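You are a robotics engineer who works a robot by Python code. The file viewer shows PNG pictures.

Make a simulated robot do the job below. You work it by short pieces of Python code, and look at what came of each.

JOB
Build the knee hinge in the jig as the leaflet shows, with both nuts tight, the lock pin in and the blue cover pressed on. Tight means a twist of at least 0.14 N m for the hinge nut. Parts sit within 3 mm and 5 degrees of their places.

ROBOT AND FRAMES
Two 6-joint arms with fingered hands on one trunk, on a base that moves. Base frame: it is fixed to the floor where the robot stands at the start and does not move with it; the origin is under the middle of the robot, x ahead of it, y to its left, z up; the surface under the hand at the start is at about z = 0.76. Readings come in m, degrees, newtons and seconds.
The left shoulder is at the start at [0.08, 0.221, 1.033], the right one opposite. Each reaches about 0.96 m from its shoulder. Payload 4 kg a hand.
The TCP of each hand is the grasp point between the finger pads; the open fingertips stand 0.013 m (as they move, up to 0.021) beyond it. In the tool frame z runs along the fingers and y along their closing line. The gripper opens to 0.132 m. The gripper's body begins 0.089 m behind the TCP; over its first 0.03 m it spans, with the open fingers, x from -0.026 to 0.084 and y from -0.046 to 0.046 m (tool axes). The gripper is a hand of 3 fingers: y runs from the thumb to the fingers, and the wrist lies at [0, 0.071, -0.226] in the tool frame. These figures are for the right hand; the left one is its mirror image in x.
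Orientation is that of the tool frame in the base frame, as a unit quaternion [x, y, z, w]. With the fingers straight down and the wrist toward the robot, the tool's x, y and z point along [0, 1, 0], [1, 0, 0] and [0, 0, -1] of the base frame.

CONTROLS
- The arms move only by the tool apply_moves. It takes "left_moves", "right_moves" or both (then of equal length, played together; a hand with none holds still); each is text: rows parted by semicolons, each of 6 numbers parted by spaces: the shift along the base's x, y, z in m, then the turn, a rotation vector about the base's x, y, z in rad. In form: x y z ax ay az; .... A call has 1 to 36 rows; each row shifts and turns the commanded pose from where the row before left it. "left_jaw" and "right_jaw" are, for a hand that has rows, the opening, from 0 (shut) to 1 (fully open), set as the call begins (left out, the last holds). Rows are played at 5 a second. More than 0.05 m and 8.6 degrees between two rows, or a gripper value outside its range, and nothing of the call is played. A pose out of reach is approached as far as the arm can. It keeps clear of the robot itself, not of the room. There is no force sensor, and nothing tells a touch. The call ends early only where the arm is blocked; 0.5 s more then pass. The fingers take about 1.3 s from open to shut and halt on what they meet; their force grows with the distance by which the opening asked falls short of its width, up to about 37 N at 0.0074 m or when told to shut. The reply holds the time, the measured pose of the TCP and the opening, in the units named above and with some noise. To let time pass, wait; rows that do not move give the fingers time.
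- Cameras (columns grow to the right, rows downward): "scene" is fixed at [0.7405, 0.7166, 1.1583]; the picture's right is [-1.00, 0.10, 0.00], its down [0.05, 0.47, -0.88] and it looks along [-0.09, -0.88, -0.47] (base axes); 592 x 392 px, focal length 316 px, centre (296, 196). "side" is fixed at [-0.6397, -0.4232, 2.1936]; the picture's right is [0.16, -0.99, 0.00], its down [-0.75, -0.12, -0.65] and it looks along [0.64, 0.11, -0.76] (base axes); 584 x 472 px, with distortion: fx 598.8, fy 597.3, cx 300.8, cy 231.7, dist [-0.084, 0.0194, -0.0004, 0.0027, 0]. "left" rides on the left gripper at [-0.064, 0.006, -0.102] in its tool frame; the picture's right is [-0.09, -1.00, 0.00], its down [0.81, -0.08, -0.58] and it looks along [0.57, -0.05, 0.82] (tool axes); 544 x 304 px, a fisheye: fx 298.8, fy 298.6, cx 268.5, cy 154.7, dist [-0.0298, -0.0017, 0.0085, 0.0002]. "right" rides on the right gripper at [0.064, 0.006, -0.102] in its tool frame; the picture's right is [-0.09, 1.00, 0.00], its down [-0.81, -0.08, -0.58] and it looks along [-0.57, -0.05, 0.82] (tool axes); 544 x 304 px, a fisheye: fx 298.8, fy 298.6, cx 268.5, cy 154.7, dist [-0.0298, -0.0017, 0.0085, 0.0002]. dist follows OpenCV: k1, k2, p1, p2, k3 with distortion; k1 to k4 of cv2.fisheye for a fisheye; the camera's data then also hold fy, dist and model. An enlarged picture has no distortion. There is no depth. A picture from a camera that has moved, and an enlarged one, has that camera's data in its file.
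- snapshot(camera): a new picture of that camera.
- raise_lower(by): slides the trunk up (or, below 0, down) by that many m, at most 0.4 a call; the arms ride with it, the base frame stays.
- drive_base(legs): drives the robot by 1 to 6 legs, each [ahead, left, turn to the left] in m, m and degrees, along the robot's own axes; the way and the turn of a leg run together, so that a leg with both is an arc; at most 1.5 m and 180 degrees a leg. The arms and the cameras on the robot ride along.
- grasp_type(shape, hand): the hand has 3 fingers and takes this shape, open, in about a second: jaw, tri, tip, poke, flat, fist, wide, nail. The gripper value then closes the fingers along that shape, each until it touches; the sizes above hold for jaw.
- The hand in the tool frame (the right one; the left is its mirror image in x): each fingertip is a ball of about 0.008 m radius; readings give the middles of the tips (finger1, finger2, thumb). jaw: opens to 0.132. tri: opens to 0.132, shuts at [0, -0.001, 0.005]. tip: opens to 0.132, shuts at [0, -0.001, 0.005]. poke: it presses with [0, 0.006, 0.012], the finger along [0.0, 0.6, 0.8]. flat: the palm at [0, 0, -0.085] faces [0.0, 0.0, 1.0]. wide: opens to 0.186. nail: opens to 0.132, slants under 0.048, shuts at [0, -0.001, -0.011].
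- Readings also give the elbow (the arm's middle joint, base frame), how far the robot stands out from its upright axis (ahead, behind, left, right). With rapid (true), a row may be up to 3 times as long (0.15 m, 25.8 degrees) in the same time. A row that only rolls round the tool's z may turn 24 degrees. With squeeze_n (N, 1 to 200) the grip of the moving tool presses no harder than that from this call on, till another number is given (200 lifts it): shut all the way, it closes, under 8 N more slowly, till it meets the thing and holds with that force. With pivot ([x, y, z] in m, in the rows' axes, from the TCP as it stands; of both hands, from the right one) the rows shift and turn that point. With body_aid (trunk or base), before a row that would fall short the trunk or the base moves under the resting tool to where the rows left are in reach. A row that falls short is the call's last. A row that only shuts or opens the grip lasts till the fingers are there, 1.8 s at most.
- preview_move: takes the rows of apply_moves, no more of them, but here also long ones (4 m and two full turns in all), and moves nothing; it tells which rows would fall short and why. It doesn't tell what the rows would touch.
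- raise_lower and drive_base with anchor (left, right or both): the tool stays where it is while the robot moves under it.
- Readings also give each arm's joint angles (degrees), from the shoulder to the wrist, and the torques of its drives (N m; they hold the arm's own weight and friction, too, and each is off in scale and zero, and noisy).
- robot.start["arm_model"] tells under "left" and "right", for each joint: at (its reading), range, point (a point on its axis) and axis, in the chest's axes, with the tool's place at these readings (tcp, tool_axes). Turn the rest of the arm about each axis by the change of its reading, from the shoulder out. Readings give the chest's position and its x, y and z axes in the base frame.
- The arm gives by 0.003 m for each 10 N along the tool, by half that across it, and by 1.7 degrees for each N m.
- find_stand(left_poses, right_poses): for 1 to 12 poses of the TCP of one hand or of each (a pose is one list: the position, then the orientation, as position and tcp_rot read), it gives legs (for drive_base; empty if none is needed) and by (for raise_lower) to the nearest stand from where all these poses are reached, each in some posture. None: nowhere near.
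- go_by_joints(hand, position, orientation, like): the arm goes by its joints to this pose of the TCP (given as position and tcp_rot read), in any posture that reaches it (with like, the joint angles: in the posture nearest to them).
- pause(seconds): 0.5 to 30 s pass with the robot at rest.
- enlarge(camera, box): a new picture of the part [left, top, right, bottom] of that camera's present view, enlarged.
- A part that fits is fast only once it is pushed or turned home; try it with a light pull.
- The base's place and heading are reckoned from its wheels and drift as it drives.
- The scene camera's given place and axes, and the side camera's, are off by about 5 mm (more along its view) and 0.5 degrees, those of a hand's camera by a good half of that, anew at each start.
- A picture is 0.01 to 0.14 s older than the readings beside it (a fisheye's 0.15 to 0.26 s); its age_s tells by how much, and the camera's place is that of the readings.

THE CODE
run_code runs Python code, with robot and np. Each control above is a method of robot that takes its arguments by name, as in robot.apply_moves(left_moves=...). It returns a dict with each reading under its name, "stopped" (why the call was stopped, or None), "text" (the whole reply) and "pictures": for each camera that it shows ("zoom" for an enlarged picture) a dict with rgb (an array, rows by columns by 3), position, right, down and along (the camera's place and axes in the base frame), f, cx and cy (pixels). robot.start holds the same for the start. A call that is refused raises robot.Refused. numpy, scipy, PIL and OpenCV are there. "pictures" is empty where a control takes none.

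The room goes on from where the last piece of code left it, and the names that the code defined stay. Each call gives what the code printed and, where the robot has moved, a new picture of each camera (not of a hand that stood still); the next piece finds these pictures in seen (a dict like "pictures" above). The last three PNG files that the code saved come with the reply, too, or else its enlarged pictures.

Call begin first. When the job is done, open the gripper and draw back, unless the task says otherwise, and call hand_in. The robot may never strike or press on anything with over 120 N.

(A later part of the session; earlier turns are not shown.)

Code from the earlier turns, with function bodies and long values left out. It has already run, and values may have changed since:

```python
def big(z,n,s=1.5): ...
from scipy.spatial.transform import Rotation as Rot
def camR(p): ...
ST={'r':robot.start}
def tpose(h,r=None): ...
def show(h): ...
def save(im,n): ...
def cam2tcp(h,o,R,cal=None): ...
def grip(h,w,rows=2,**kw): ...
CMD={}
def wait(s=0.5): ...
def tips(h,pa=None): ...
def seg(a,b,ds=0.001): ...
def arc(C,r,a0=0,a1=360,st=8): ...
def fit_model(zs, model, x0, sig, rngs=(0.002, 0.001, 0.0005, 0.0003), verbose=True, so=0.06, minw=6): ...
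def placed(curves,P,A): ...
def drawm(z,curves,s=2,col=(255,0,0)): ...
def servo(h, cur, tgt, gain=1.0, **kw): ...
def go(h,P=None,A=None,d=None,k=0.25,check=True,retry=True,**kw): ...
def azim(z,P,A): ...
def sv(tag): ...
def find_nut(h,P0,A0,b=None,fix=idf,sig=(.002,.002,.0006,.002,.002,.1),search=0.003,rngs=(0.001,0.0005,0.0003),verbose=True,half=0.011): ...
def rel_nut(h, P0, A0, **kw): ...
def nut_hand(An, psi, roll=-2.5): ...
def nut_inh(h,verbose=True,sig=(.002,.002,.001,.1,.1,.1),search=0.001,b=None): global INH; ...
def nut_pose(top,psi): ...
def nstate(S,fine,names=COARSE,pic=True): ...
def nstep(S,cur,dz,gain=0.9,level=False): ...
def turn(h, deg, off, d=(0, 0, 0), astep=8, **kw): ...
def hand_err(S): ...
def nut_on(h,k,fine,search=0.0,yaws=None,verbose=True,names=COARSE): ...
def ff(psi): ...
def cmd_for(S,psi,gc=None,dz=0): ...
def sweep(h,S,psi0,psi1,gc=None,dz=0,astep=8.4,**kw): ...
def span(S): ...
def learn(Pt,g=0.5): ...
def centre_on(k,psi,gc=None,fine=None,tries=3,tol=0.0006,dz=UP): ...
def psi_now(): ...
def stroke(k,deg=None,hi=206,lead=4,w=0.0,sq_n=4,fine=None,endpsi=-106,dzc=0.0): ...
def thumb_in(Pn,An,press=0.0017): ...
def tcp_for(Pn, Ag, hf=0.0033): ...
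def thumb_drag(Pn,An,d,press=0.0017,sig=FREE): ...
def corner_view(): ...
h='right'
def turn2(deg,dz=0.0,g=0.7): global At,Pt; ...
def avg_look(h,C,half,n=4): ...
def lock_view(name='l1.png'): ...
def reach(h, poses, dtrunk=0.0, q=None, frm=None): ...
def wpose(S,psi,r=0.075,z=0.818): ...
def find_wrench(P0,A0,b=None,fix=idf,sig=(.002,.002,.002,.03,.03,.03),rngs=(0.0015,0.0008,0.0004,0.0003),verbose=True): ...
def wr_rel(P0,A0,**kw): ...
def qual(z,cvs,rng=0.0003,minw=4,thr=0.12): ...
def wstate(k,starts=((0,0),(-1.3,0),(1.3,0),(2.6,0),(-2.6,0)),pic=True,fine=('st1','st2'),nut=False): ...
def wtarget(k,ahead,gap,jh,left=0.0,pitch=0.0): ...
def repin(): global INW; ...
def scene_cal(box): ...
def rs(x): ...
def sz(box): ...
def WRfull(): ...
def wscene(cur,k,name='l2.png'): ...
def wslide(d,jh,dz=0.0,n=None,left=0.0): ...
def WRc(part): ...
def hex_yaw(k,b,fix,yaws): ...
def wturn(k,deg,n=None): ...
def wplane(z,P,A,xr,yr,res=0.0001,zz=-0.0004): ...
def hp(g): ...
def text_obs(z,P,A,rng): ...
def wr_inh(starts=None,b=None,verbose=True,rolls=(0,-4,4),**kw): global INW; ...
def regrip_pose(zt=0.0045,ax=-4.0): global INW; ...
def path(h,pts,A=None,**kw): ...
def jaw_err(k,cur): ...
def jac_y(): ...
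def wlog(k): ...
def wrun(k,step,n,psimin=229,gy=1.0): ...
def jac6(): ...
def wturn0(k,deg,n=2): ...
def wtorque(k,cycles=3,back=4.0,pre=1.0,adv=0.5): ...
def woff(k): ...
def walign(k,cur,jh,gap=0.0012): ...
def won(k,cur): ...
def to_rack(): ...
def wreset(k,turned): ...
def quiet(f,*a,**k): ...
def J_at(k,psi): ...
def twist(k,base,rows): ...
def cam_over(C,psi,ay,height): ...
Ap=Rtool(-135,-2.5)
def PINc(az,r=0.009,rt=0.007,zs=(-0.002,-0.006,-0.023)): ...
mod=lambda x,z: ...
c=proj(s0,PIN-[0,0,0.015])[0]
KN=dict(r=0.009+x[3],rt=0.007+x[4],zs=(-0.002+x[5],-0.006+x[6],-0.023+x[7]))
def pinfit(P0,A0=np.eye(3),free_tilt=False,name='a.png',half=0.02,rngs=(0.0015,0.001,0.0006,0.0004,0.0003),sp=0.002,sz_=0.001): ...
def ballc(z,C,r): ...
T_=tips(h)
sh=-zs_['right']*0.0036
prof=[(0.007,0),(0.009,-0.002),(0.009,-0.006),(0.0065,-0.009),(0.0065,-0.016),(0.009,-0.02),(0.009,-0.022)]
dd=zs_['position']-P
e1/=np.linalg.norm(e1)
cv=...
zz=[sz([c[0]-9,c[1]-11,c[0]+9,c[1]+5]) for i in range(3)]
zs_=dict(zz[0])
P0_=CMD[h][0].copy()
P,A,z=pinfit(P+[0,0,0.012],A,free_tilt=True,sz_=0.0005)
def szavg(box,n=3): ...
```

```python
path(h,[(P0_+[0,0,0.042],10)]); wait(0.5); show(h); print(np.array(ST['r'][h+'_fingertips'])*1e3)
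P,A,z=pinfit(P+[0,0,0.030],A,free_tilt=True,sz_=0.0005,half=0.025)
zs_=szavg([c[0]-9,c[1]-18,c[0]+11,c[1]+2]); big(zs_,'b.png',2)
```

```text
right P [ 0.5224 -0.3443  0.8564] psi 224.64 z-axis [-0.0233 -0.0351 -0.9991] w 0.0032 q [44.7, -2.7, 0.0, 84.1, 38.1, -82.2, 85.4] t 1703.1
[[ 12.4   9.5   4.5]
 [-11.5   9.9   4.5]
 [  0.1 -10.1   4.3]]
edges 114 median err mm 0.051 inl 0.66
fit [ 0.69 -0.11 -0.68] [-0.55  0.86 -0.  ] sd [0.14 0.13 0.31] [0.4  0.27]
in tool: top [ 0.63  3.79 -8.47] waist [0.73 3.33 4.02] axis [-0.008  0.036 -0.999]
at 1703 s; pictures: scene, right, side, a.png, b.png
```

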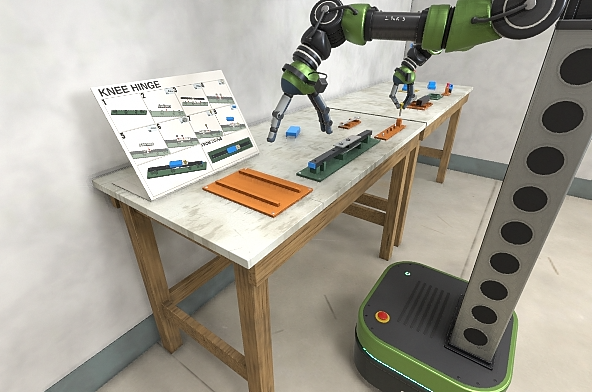

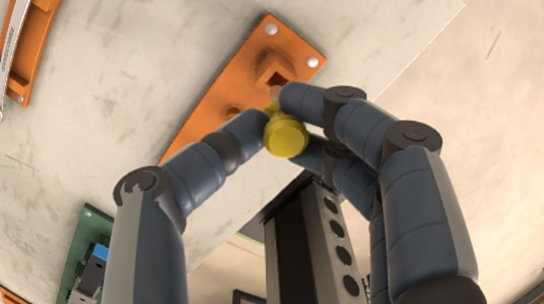

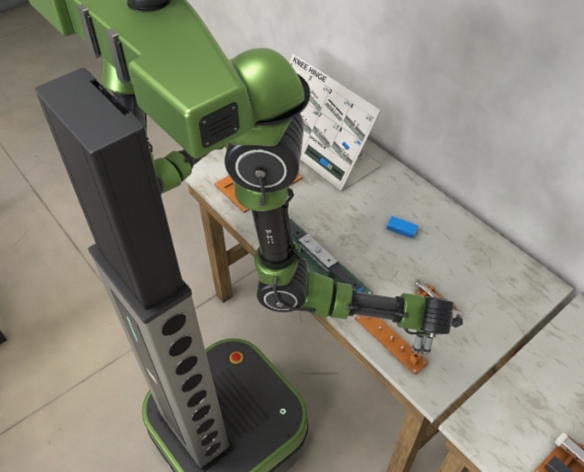

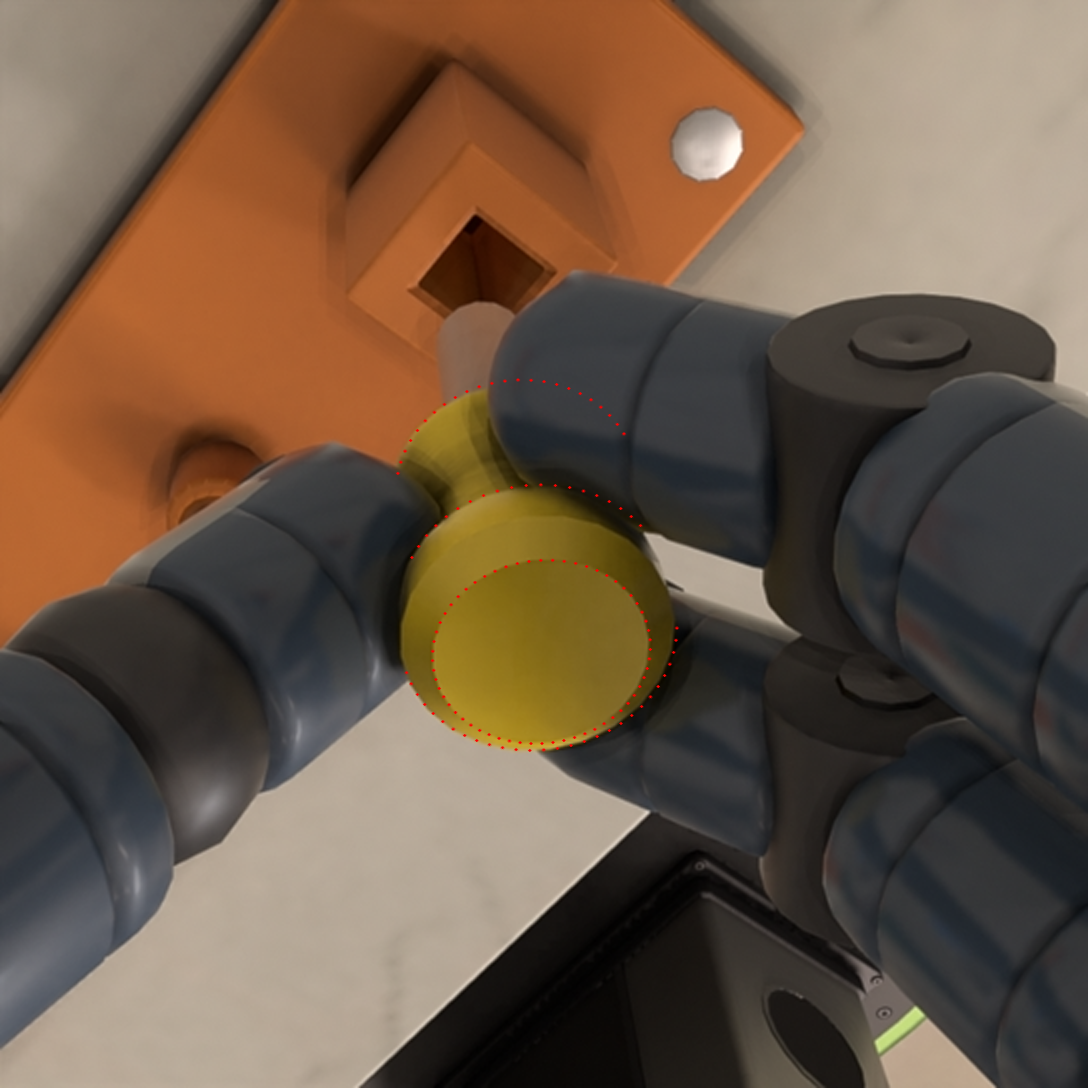

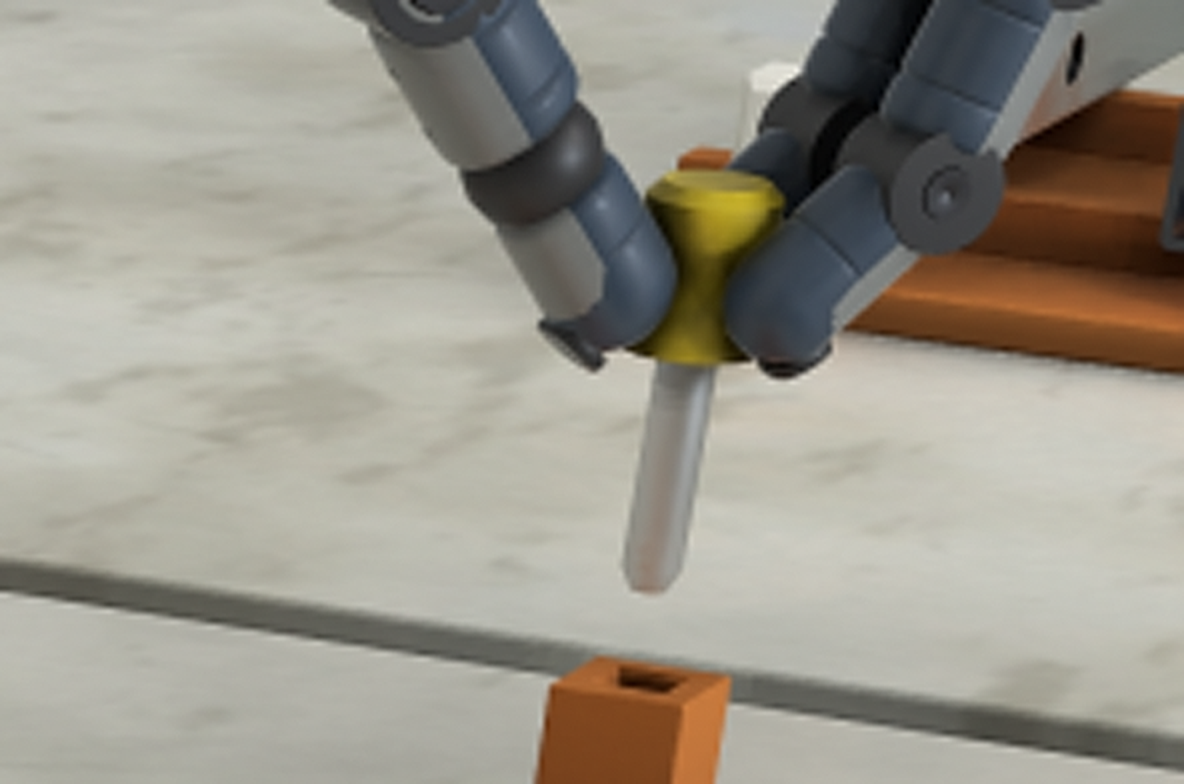

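```python
HOLE=np.array([0.5464,0.02795,0.8092])
PIN_T=(np.array([-0.0002,0.0035,-0.0071]),None)
Ph=HOLE+[0,0,0.053+0.015]-Ap@PIN_T[0]; print(Ph)
go(h,np.r_[CMD[h][0][:2],0.885],Ap)
go(h,np.r_[Ph[:2],0.885],Ap,k=0.25)
go(h,Ph,Ap); wait(0.5); show(h); print(np.array(ST['r'][h+'_fingertips'])*1e3)
Pt,At=tpose(h)
P,A,z=pinfit(Pt+At@PIN_T[0],np.eye(3),free_tilt=True,sz_=0.0005,half=0.025)
zs_=szavg([328,114,362,148]); big(zs_,'b.png',2)
```

```text
[0.5488 0.0301 0.87  ]
right P [0.5496 0.0297 0.8705] psi 225.30 z-axis [-0.0351 -0.0329 -0.9988] w 0.0021 q [-23.8, -9.7, 0.0, 93.6, 16.5, -49.6, 152.3] t 1708.3
[[ 12.4   9.5   4.5]
 [-11.5   9.9   4.5]
 [  0.1 -10.1   4.3]]
edges 119 median err mm 0.051 inl 0.79
fit [-0.07 -0.33 -0.78] [-1.09  0.87 -0.  ] sd [0.13 0.12 0.27] [0.39 0.29]
in tool: top [ 0.58  3.09 -8.05] waist [0.62 2.79 4.45] axis [-0.004  0.024 -1.   ]
at 1708 s; pictures: scene, right, side, a.png, b.png
```

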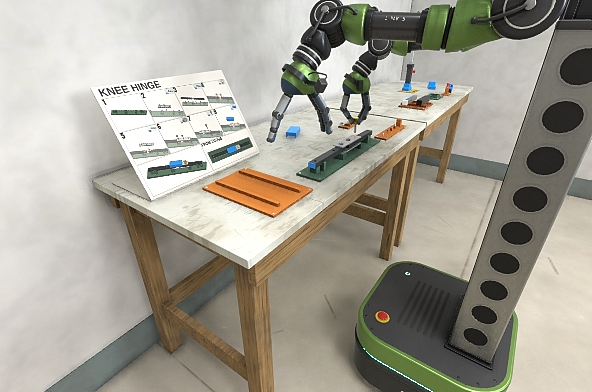

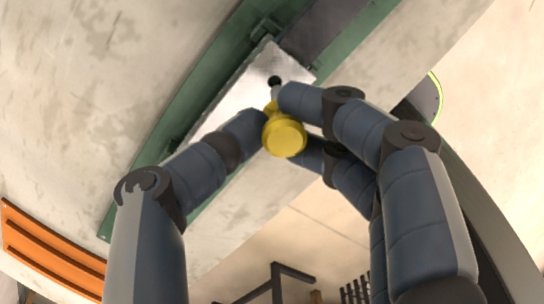

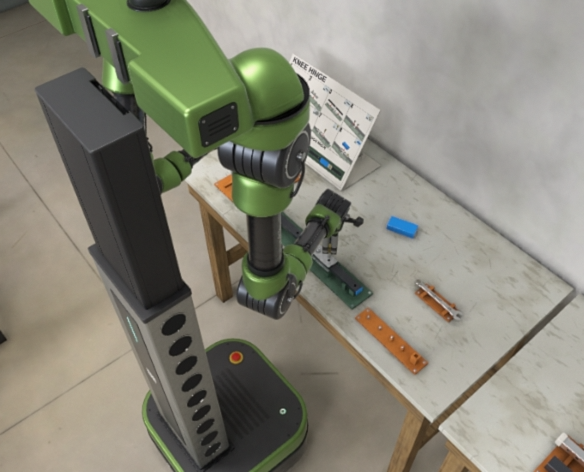

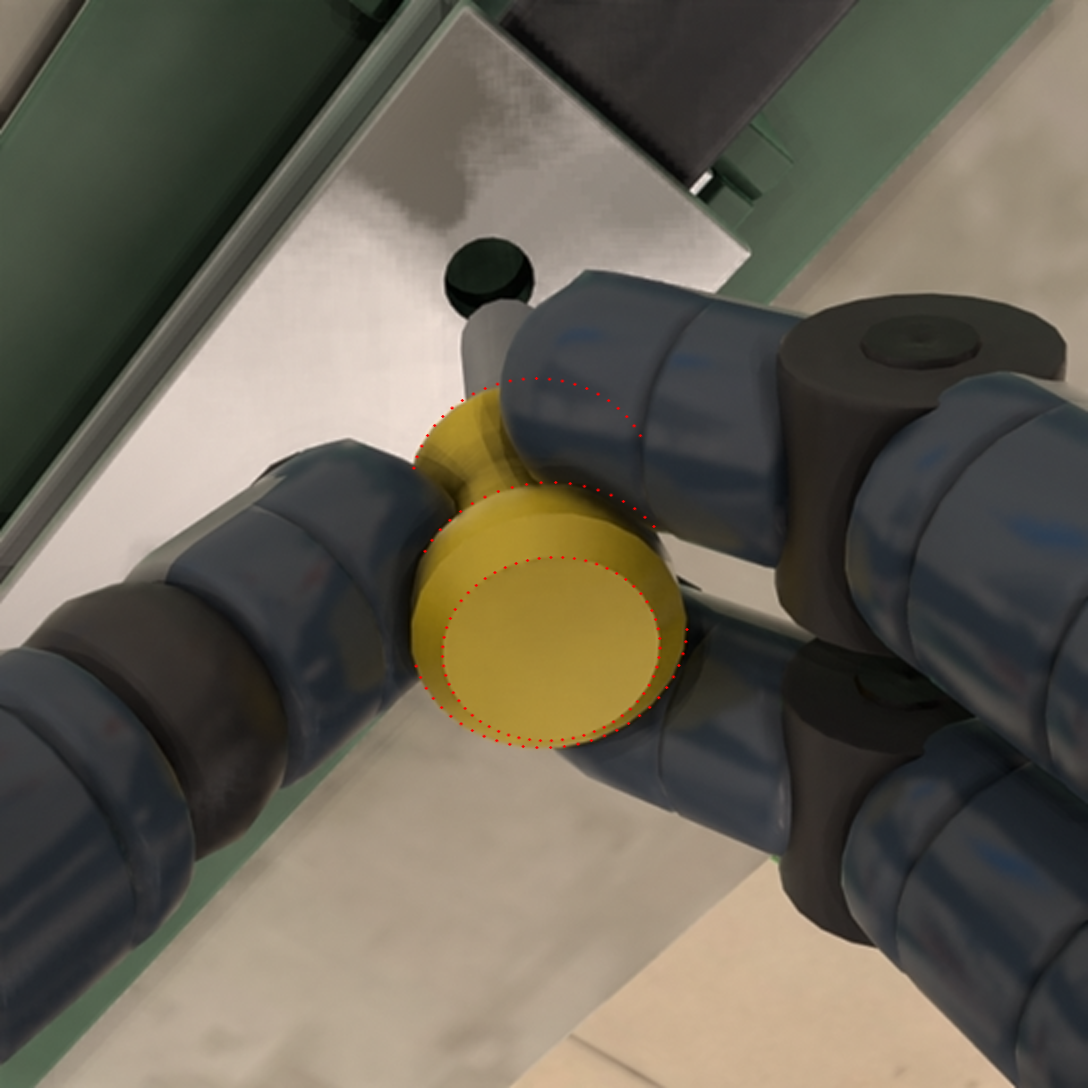

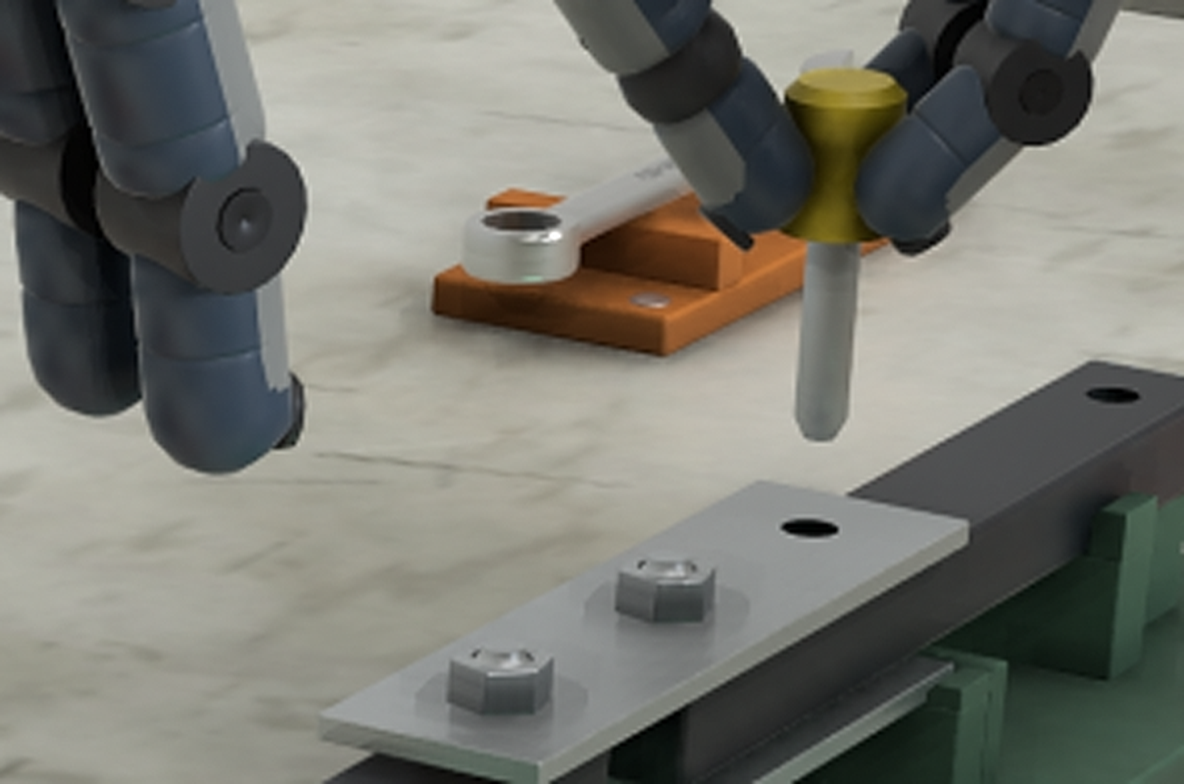

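```python
def silh(z,P,A,r0,z0,r1,z1,sides=(1,-1),ds=0.001):
    out=[]
    for s in sides:
        d=A.T@(z['position']-P); dh=np.hypot(d[0],d[1]); az=np.arctan2(d[1],d[0]); pts=[]
        for r,zz in((r0,z0),(r1,z1)):
            a=az+s*np.arccos(r/dh); pts.append([r*np.cos(a),r*np.sin(a),zz])
        n=max(2,int(abs(z1-z0)/ds+0.5)); a,b_=np.array(pts); t=np.linspace(0,1,n)[:,None]
        out.append((a+(b_-a)*t,np.tile((b_-a)/np.linalg.norm(b_-a),(n,1))))
    return out
SH=dict(r=0.004,L=0.0535,t=0.004,rt=0.0023)
def pinmodel(z,P,A,SH,az):
    L,r,t,rt=SH['L'],SH['r'],SH['t'],SH['rt']
    if z['cam']=='scene':
        cv=silh(z,P,A,r,-0.026,r,-0.047)+[arc((0,0,-L),rt,az-50,az+51,12)]+[arc((0,0,0),KN['rt'],az+120,az+241,10),arc((0,0,KN['zs'][2]),KN['r'],az-35,az+36,8)]
    else:
        cv=[arc((0,0,0),KN['rt'],st=8),arc((0,0,KN['zs'][0]),KN['r'],az+95,az+190,8),arc((0,0,KN['zs'][2]),KN['r'],az+22,az+60,5),arc((0,0,-L+t),r,az-5,az+85,8)]+silh(z,P,A,r,-0.038,r,-0.047,(1,))
    return placed(cv,P,A)
zh=avg_look(h,P-[0,0,0.03],0.018,n=4); zh['rgb']=zh['rgb'].astype(np.uint8)
zsn=szavg([340,114,362,142],4); print(zsn['rgb'].shape)
HT=np.array([0.54624,0.0280,0.8092])
for zz,n in((zh,'a.png'),(zsn,'b.png')):
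    save(drawm(zz,pinmodel(zz,P,A,SH,azim(zz,P,A))+[arc(HT,0.00435)],2),n)
```

```text
(392, 592, 3)
at 1708 s; pictures: a.png, b.png
```

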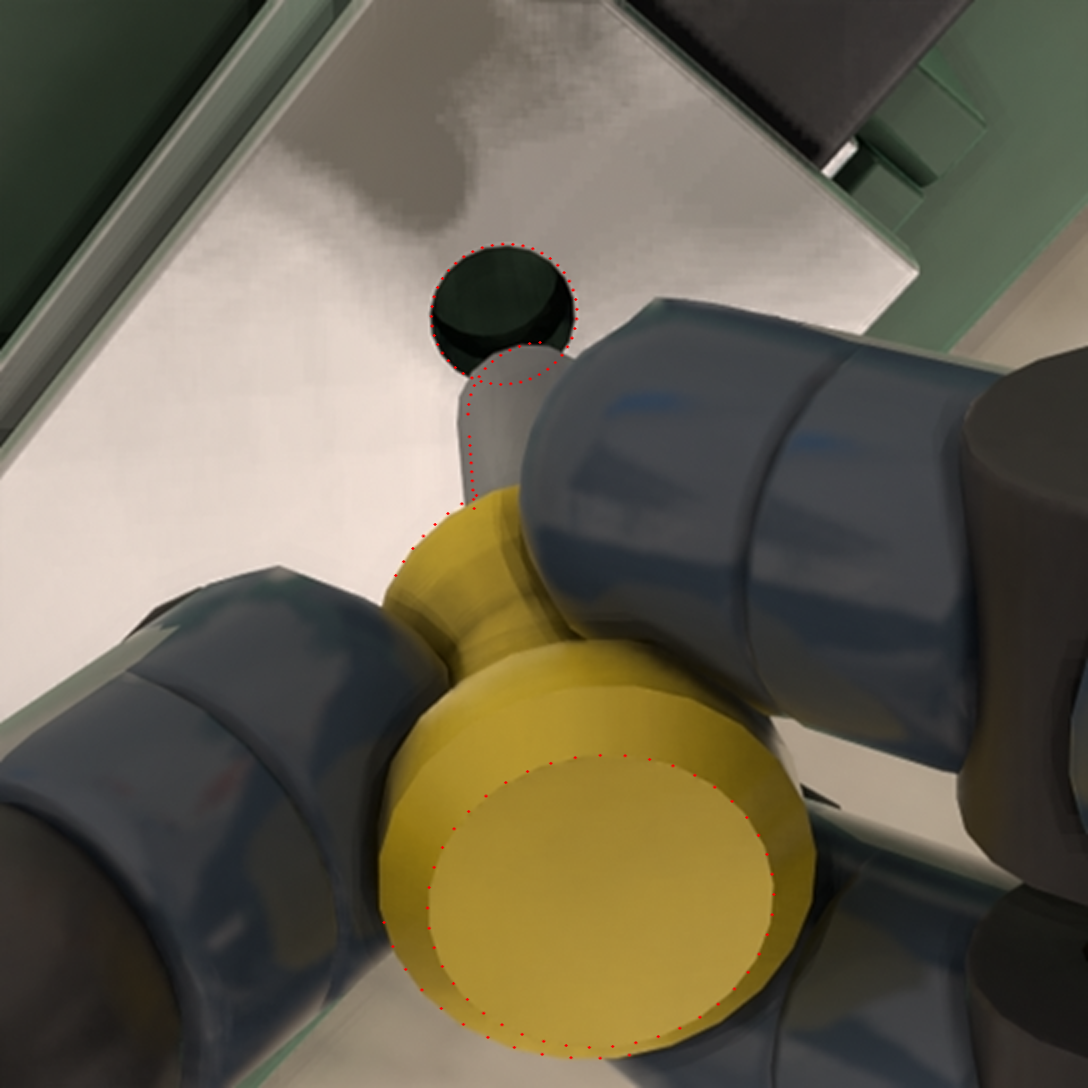

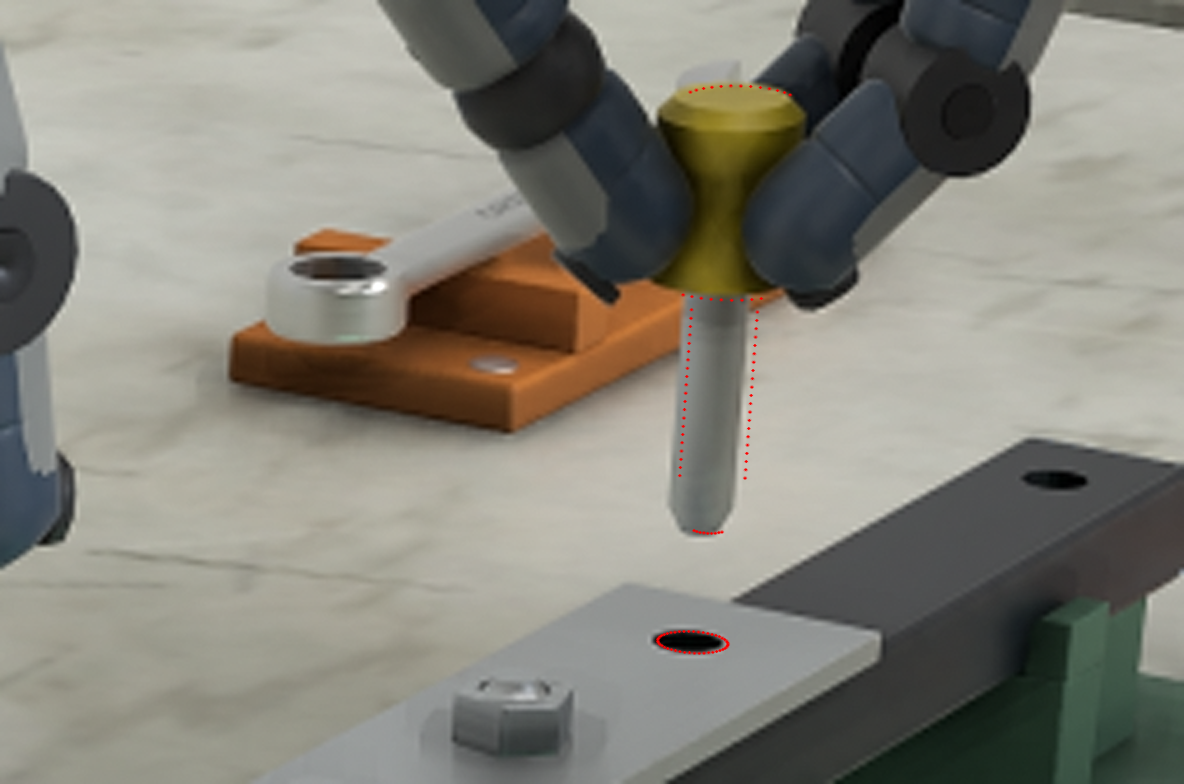

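```python
def pin_joint(P,A,shape=False,zh=None,zsn=None,holearc=(-100,110),tipvis=True):
    global SH
    if zh is None:
        zh=avg_look(h,P-[0,0,0.03],0.018,n=4); zh['rgb']=zh['rgb'].astype(np.uint8); zsn=szavg([340,114,362,142],4)
    azs={zz['cam']:azim(zz,P,A) for zz in (zh,zsn)}; dd=zh['position']-HT; azh=np.degrees(np.arctan2(dd[1],dd[0]))
    def mod(x,z):
        S_=dict(SH,r=SH['r']+x[11],L=SH['L']+x[12],t=SH['t']+x[13]); Pp,Aa=P+x[:3],Rot.from_rotvec([x[3],x[4],0]).as_matrix()@A
        cv=pinmodel(z,Pp,Aa,S_,azs[z['cam']])
        if z['cam']=='scene':
            if not tipvis: cv=[cv[0],cv[1]]+cv[3:]
            cv=cv+[arc(HT,0.00435,st=15)]; o=z['right']*x[8]+z['down']*x[9]
        else: cv=cv+[arc(HT,0.00435,azh+holearc[0],azh+holearc[1])]; o=x[5:8]
        return [(p+o,t) for p,t in cv]
    s=1 if shape else 0.02
    x,sd=fit_model([zh,zsn],mod,np.zeros(14),[0.002]*3+[0.05]*2+[0.001]*3+[0.0005]*2+[1e-5]+[0.0002*s,0.001*s,0.001*s],(0.002,0.0012,0.0007,0.0004,0.0003),minw=3)
    print('x',(x[[0,1,2,5,6,7,8,9,11,12,13]]*1e3).round(2),'sd',(sd[[0,1,2,5,6,7,8,9,11,12,13]]*1e3).round(2),'tilt sd',np.degrees(sd[3:5]).round(2))
    for zz,n in((zh,'a.png'),(zsn,'b.png')): save(drawm(zz,mod(x,zz),2),n)
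    if shape: SH=dict(SH,r=SH['r']+x[11],L=SH['L']+x[12],t=SH['t']+x[13])
    Pp,Aa=P+x[:3],Rot.from_rotvec([x[3],x[4],0]).as_matrix()@A; tip=Pp-Aa[:,2]*SH['L']
    print('top',(Pp*1e3).round(2),'tip',(tip*1e3).round(2),'tip-HOLE',((tip-HOLE)*1e3).round(2),'axis deg',np.degrees(Aa[:2,2]).round(2))
    return Pp,Aa
P,A=pin_joint(P,A,True,zh,zsn); print(SH)
```

```text
edges 204 median err mm 0.026 inl 0.92
x [ 0.03 -0.16  0.34 -0.28  0.35 -0.83 -0.8  -0.1   0.    0.68 -0.59] sd [0.09 0.09 0.08 0.1  0.09 0.34 0.07 0.06 0.04 0.1  0.57] tilt sd [0.2  0.18]
top [547.25  27.09 877.32] tip [546.56  26.93 823.14] tip-HOLE [ 0.16 -1.02 13.94] axis deg [0.73 0.16]
{'r': np.float64(0.00400377188412281), 'L': np.float64(0.054181446735384955), 't': np.float64(0.0034050684417002196), 'rt': 0.0023}
at 1708 s; pictures: a.png, b.png
```

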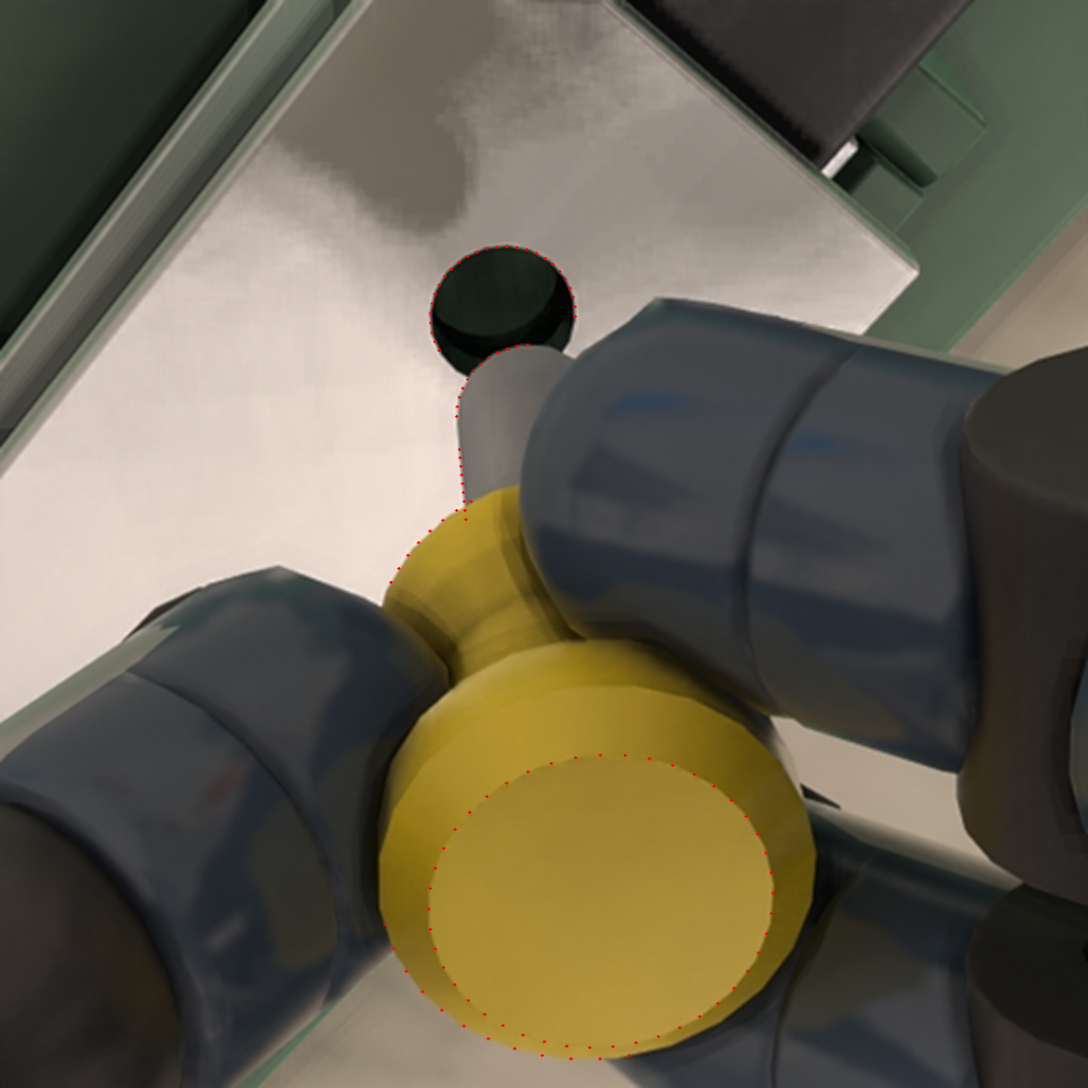

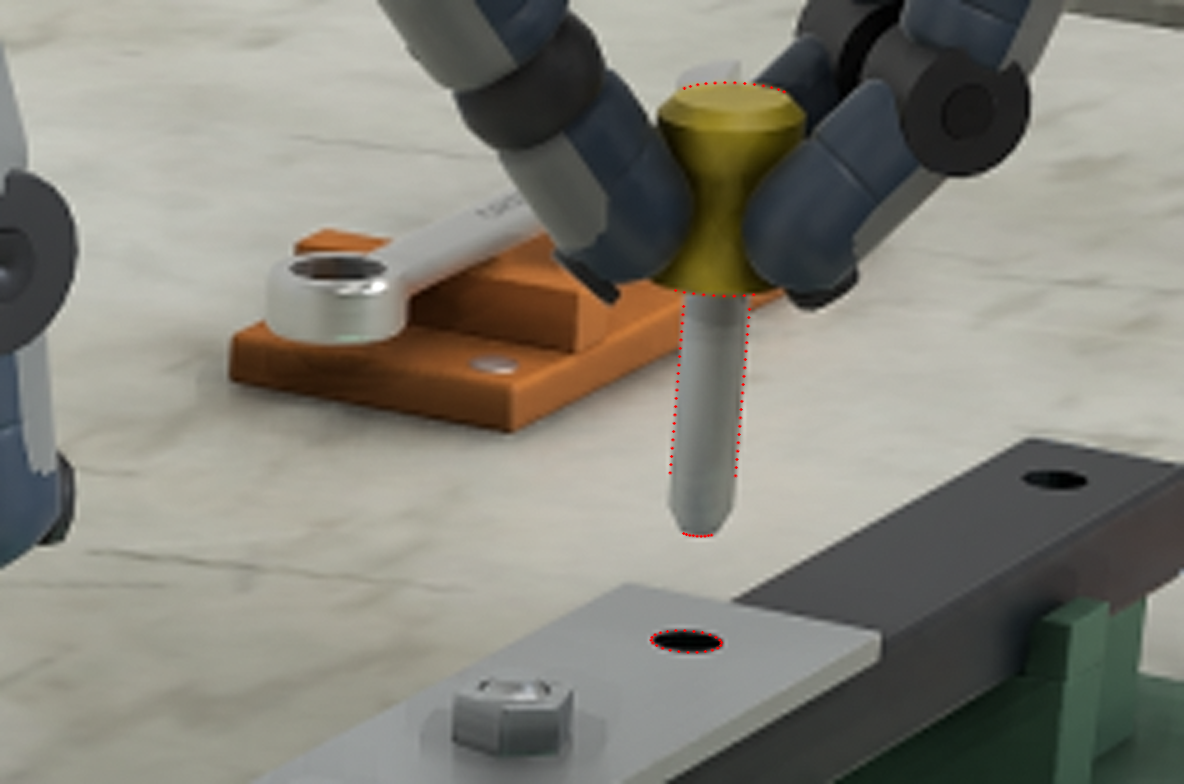

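```python
def noyaw(A):
    a=np.cross([0,0,1.],A[:,2]); return Rot.from_rotvec(a).as_matrix()
A=noyaw(A)
tgt=(HOLE+[0,0,SH['L']+0.002],np.eye(3))
servo(h,(P,A),tgt); wait(0.5)
P,A=pin_joint(*tgt,holearc=(-60,60)); show(h)
```

```text
edges 193 median err mm 0.024 inl 0.90
x [-0.23  0.28 -0.01 -1.12 -0.17 -0.44 -0.71 -0.08 -0.    0.   -0.  ] sd [0.09 0.1  0.08 0.11 0.1  0.33 0.09 0.07 0.   0.02 0.02] tilt sd [0.12 0.1 ]
top [546.17  28.23 865.37] tip [546.31  28.28 811.19] tip-HOLE [-0.09  0.33  1.99] axis deg [-0.14 -0.06]
right P [0.5476 0.0304 0.8582] psi 225.21 z-axis [-0.0169 -0.0274 -0.9995] w 0.0021 q [-24.2, -9.8, 0.0, 91.5, 16.8, -46.5, 151.7] t 1709.4
at 1709 s; pictures: scene, right, side, a.png, b.png
```

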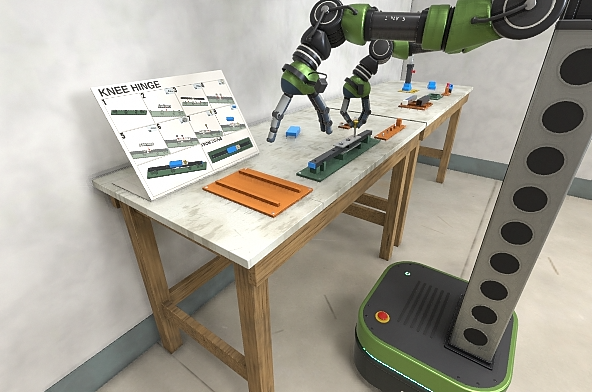

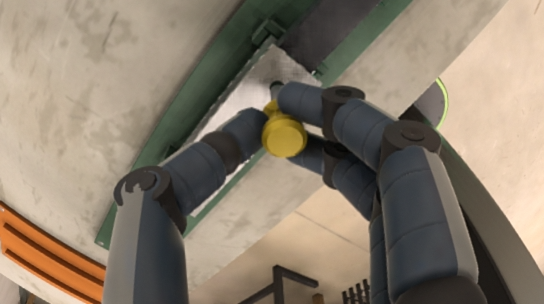

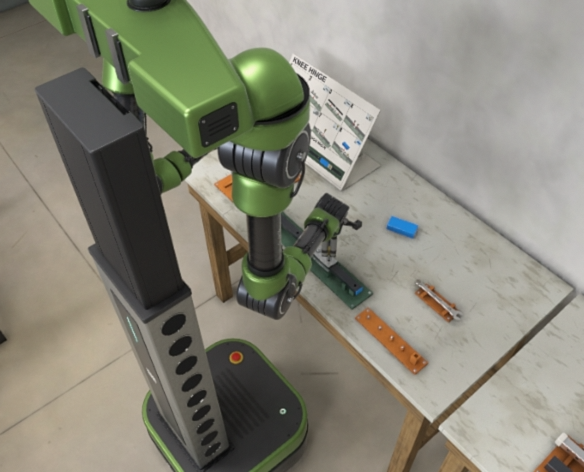

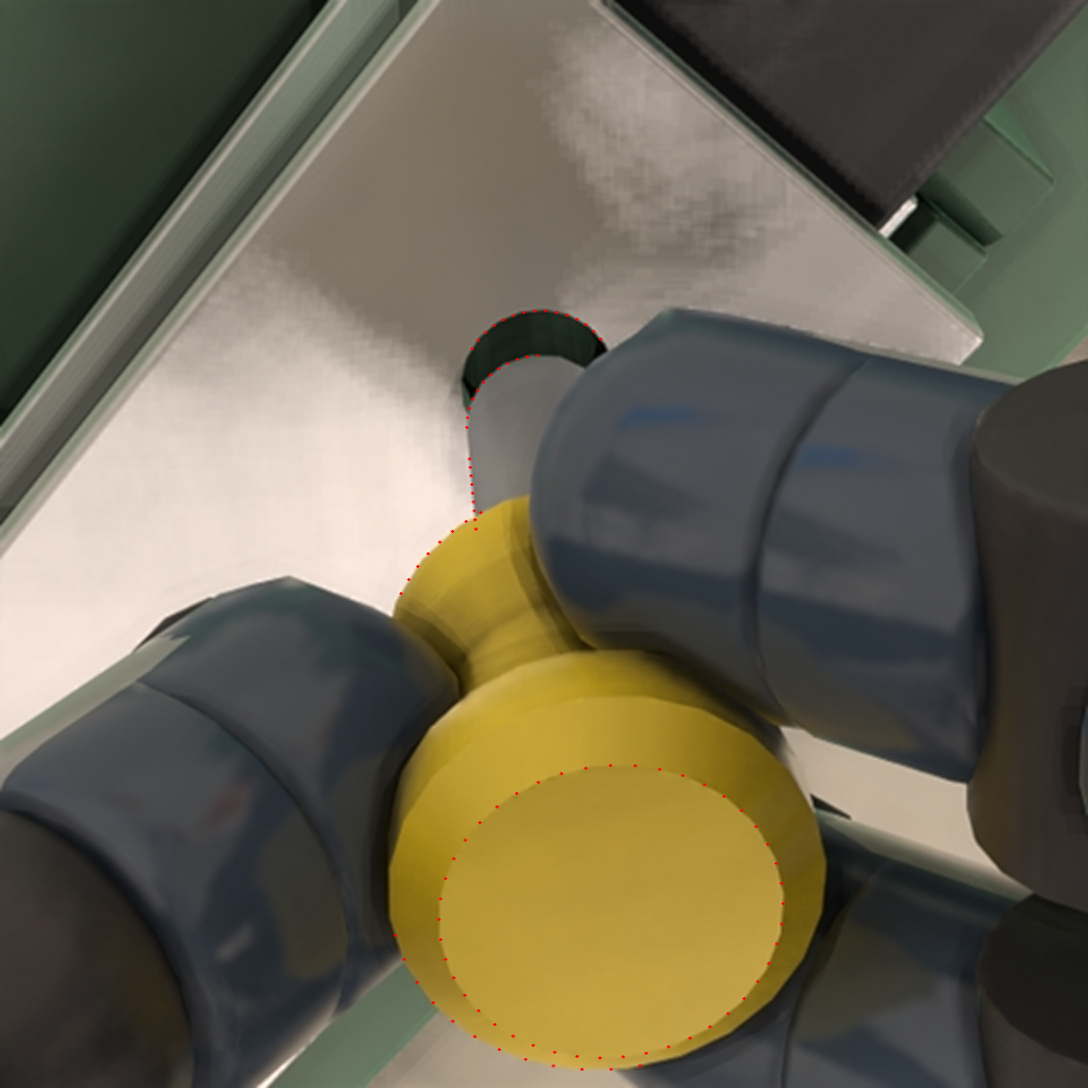

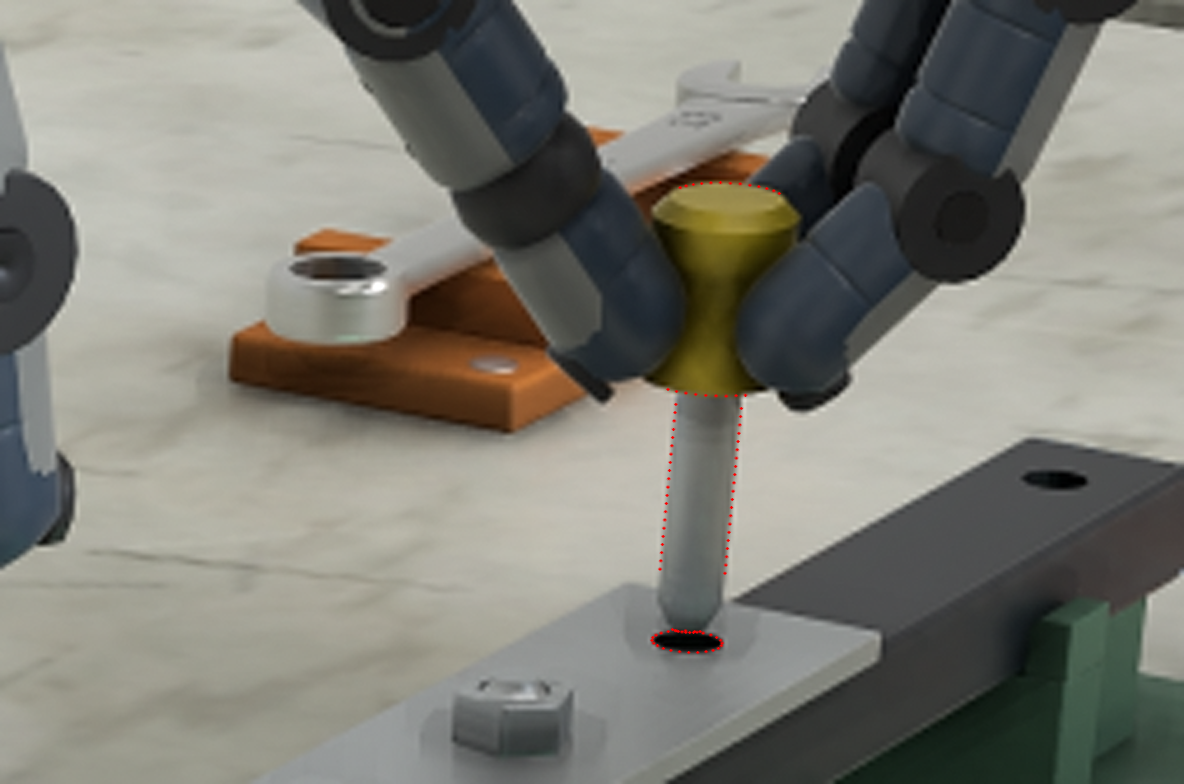

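```python
def intool(z,P): 
    Pt,At=cam2tcp(h,z['position'],camR(z)); return At.T@(P-Pt)*1e3
def pin_top(P,name='a.png'):
    z=avg_look(h,P-[0,0,0.012],0.018,n=3); z['rgb']=z['rgb'].astype(np.uint8); az=azim(z,P,np.eye(3))
    cv=[arc((0,0,0),KN['rt'],st=8),arc((0,0,KN['zs'][0]),KN['r'],az+95,az+190,8)]
    mod=lambda x,z:[(p+P+x,t) for p,t in cv]
    x,sd=fit_model([z],mod,np.zeros(3),[0.002,0.002,0.002],(0.0015,0.001,0.0006,0.0003),minw=3,verbose=False)
    save(drawm(z,mod(x,z),1),name); print('top',((P+x)*1e3).round(2),'in tool',intool(z,P+x).round(2)); return P+x
pin_top(P)
Pi=CMD[h][0]+[0.0001,-0.0003,0]; print(np.round(ST['r'][h+'_drive torques'],2) if h+'_drive torques' in ST['r'] else [k for k in ST['r']])
path(h,[(Pi,1),(Pi-[0,0,0.014],12)]); wait(0.5); show(h)
pin_top(P-[0,0,0.014]); big(szavg([340,122,362,146]),'b.png',2)
```

```text
top [545.02  28.08 864.86] in tool [ 0.2   3.1  -7.46]
['stopped', 'text', 'time', 'left_position', 'left_tcp_rot', 'left_width', 'left_shape', 'left_fingertips', 'left_joint angles', 'left_joint torques', 'left_elbow', 'right_position', 'right_tcp_rot', 'right_width', 'right_shape', 'right_fingertips', 'right_joint angles', 'right_joint torques', 'right_elbow', 'trunk travel left (down, up)', 'robot x, y, heading', 'stands out', 'chest position', 'chest axes', 'pictures']
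right P [0.5479 0.0309 0.8445] psi 225.29 z-axis [-0.019  -0.0294 -0.9994] w 0.0019 q [-24.1, -9.2, 0.0, 88.6, 17.5, -44.4, 150.6] t 1712.8
top [547.75  27.59 852.1 ] in tool [-0.08  2.98 -7.21]
at 1713 s; pictures: scene, right, side, a.png, b.png
```

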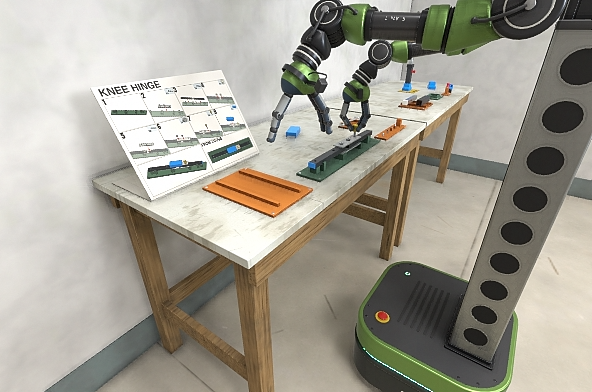

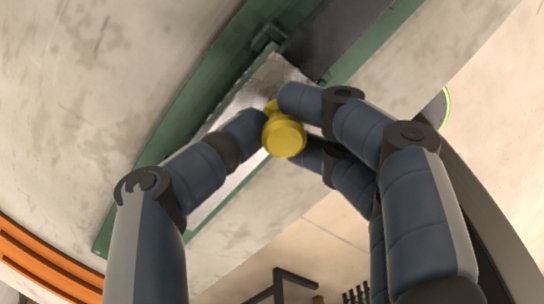

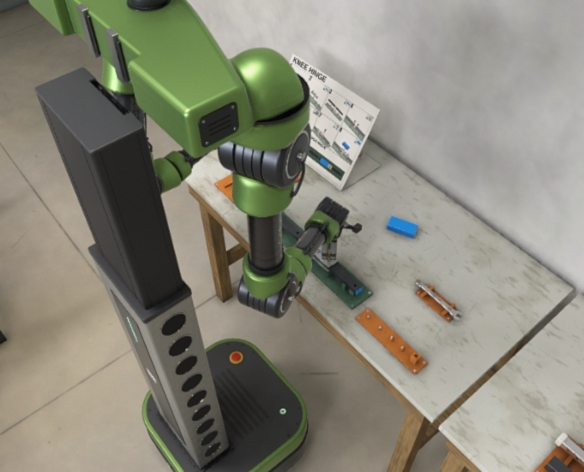

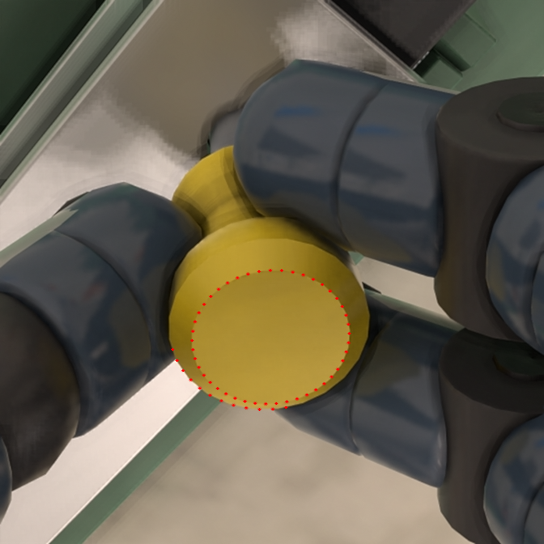

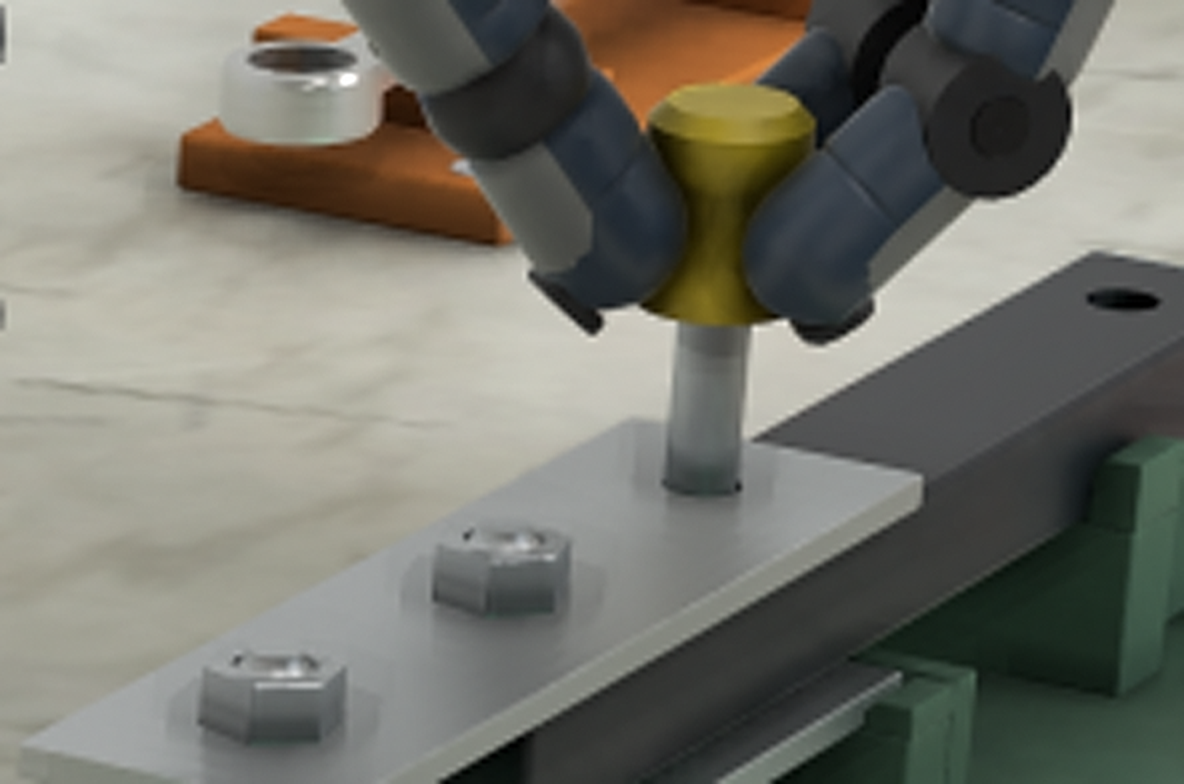

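```python
def tq(n=4):
    o=[]
    for i in range(n): wait(0.5); o.append(ST['r'][h+'_joint torques'])
    return np.mean(o,0)
t0=tq(); print(t0.round(2))
path(h,[(Pi-[0,0,0.022],8)]); t1=tq(); print(t1.round(2)); pt=pin_top(P-[0,0,0.022]); show(h)
big(szavg([340,124,362,146]),'b.png',2)
```

```text
[-0.34  7.06  1.04  7.26  0.08  0.39 -0.22]
[-0.14  7.59  0.89  7.6  -0.    0.52 -0.27]
top [545.58  27.19 843.47] in tool [-0.09  3.32 -7.21]
right P [0.5485 0.0308 0.8369] psi 225.29 z-axis [-0.019  -0.0294 -0.9994] w 0.0022 q [-24.1, -8.7, 0.0, 86.7, 17.9, -43.1, 150.1] t 1718.7
at 1719 s; pictures: scene, right, side, a.png, b.png
```

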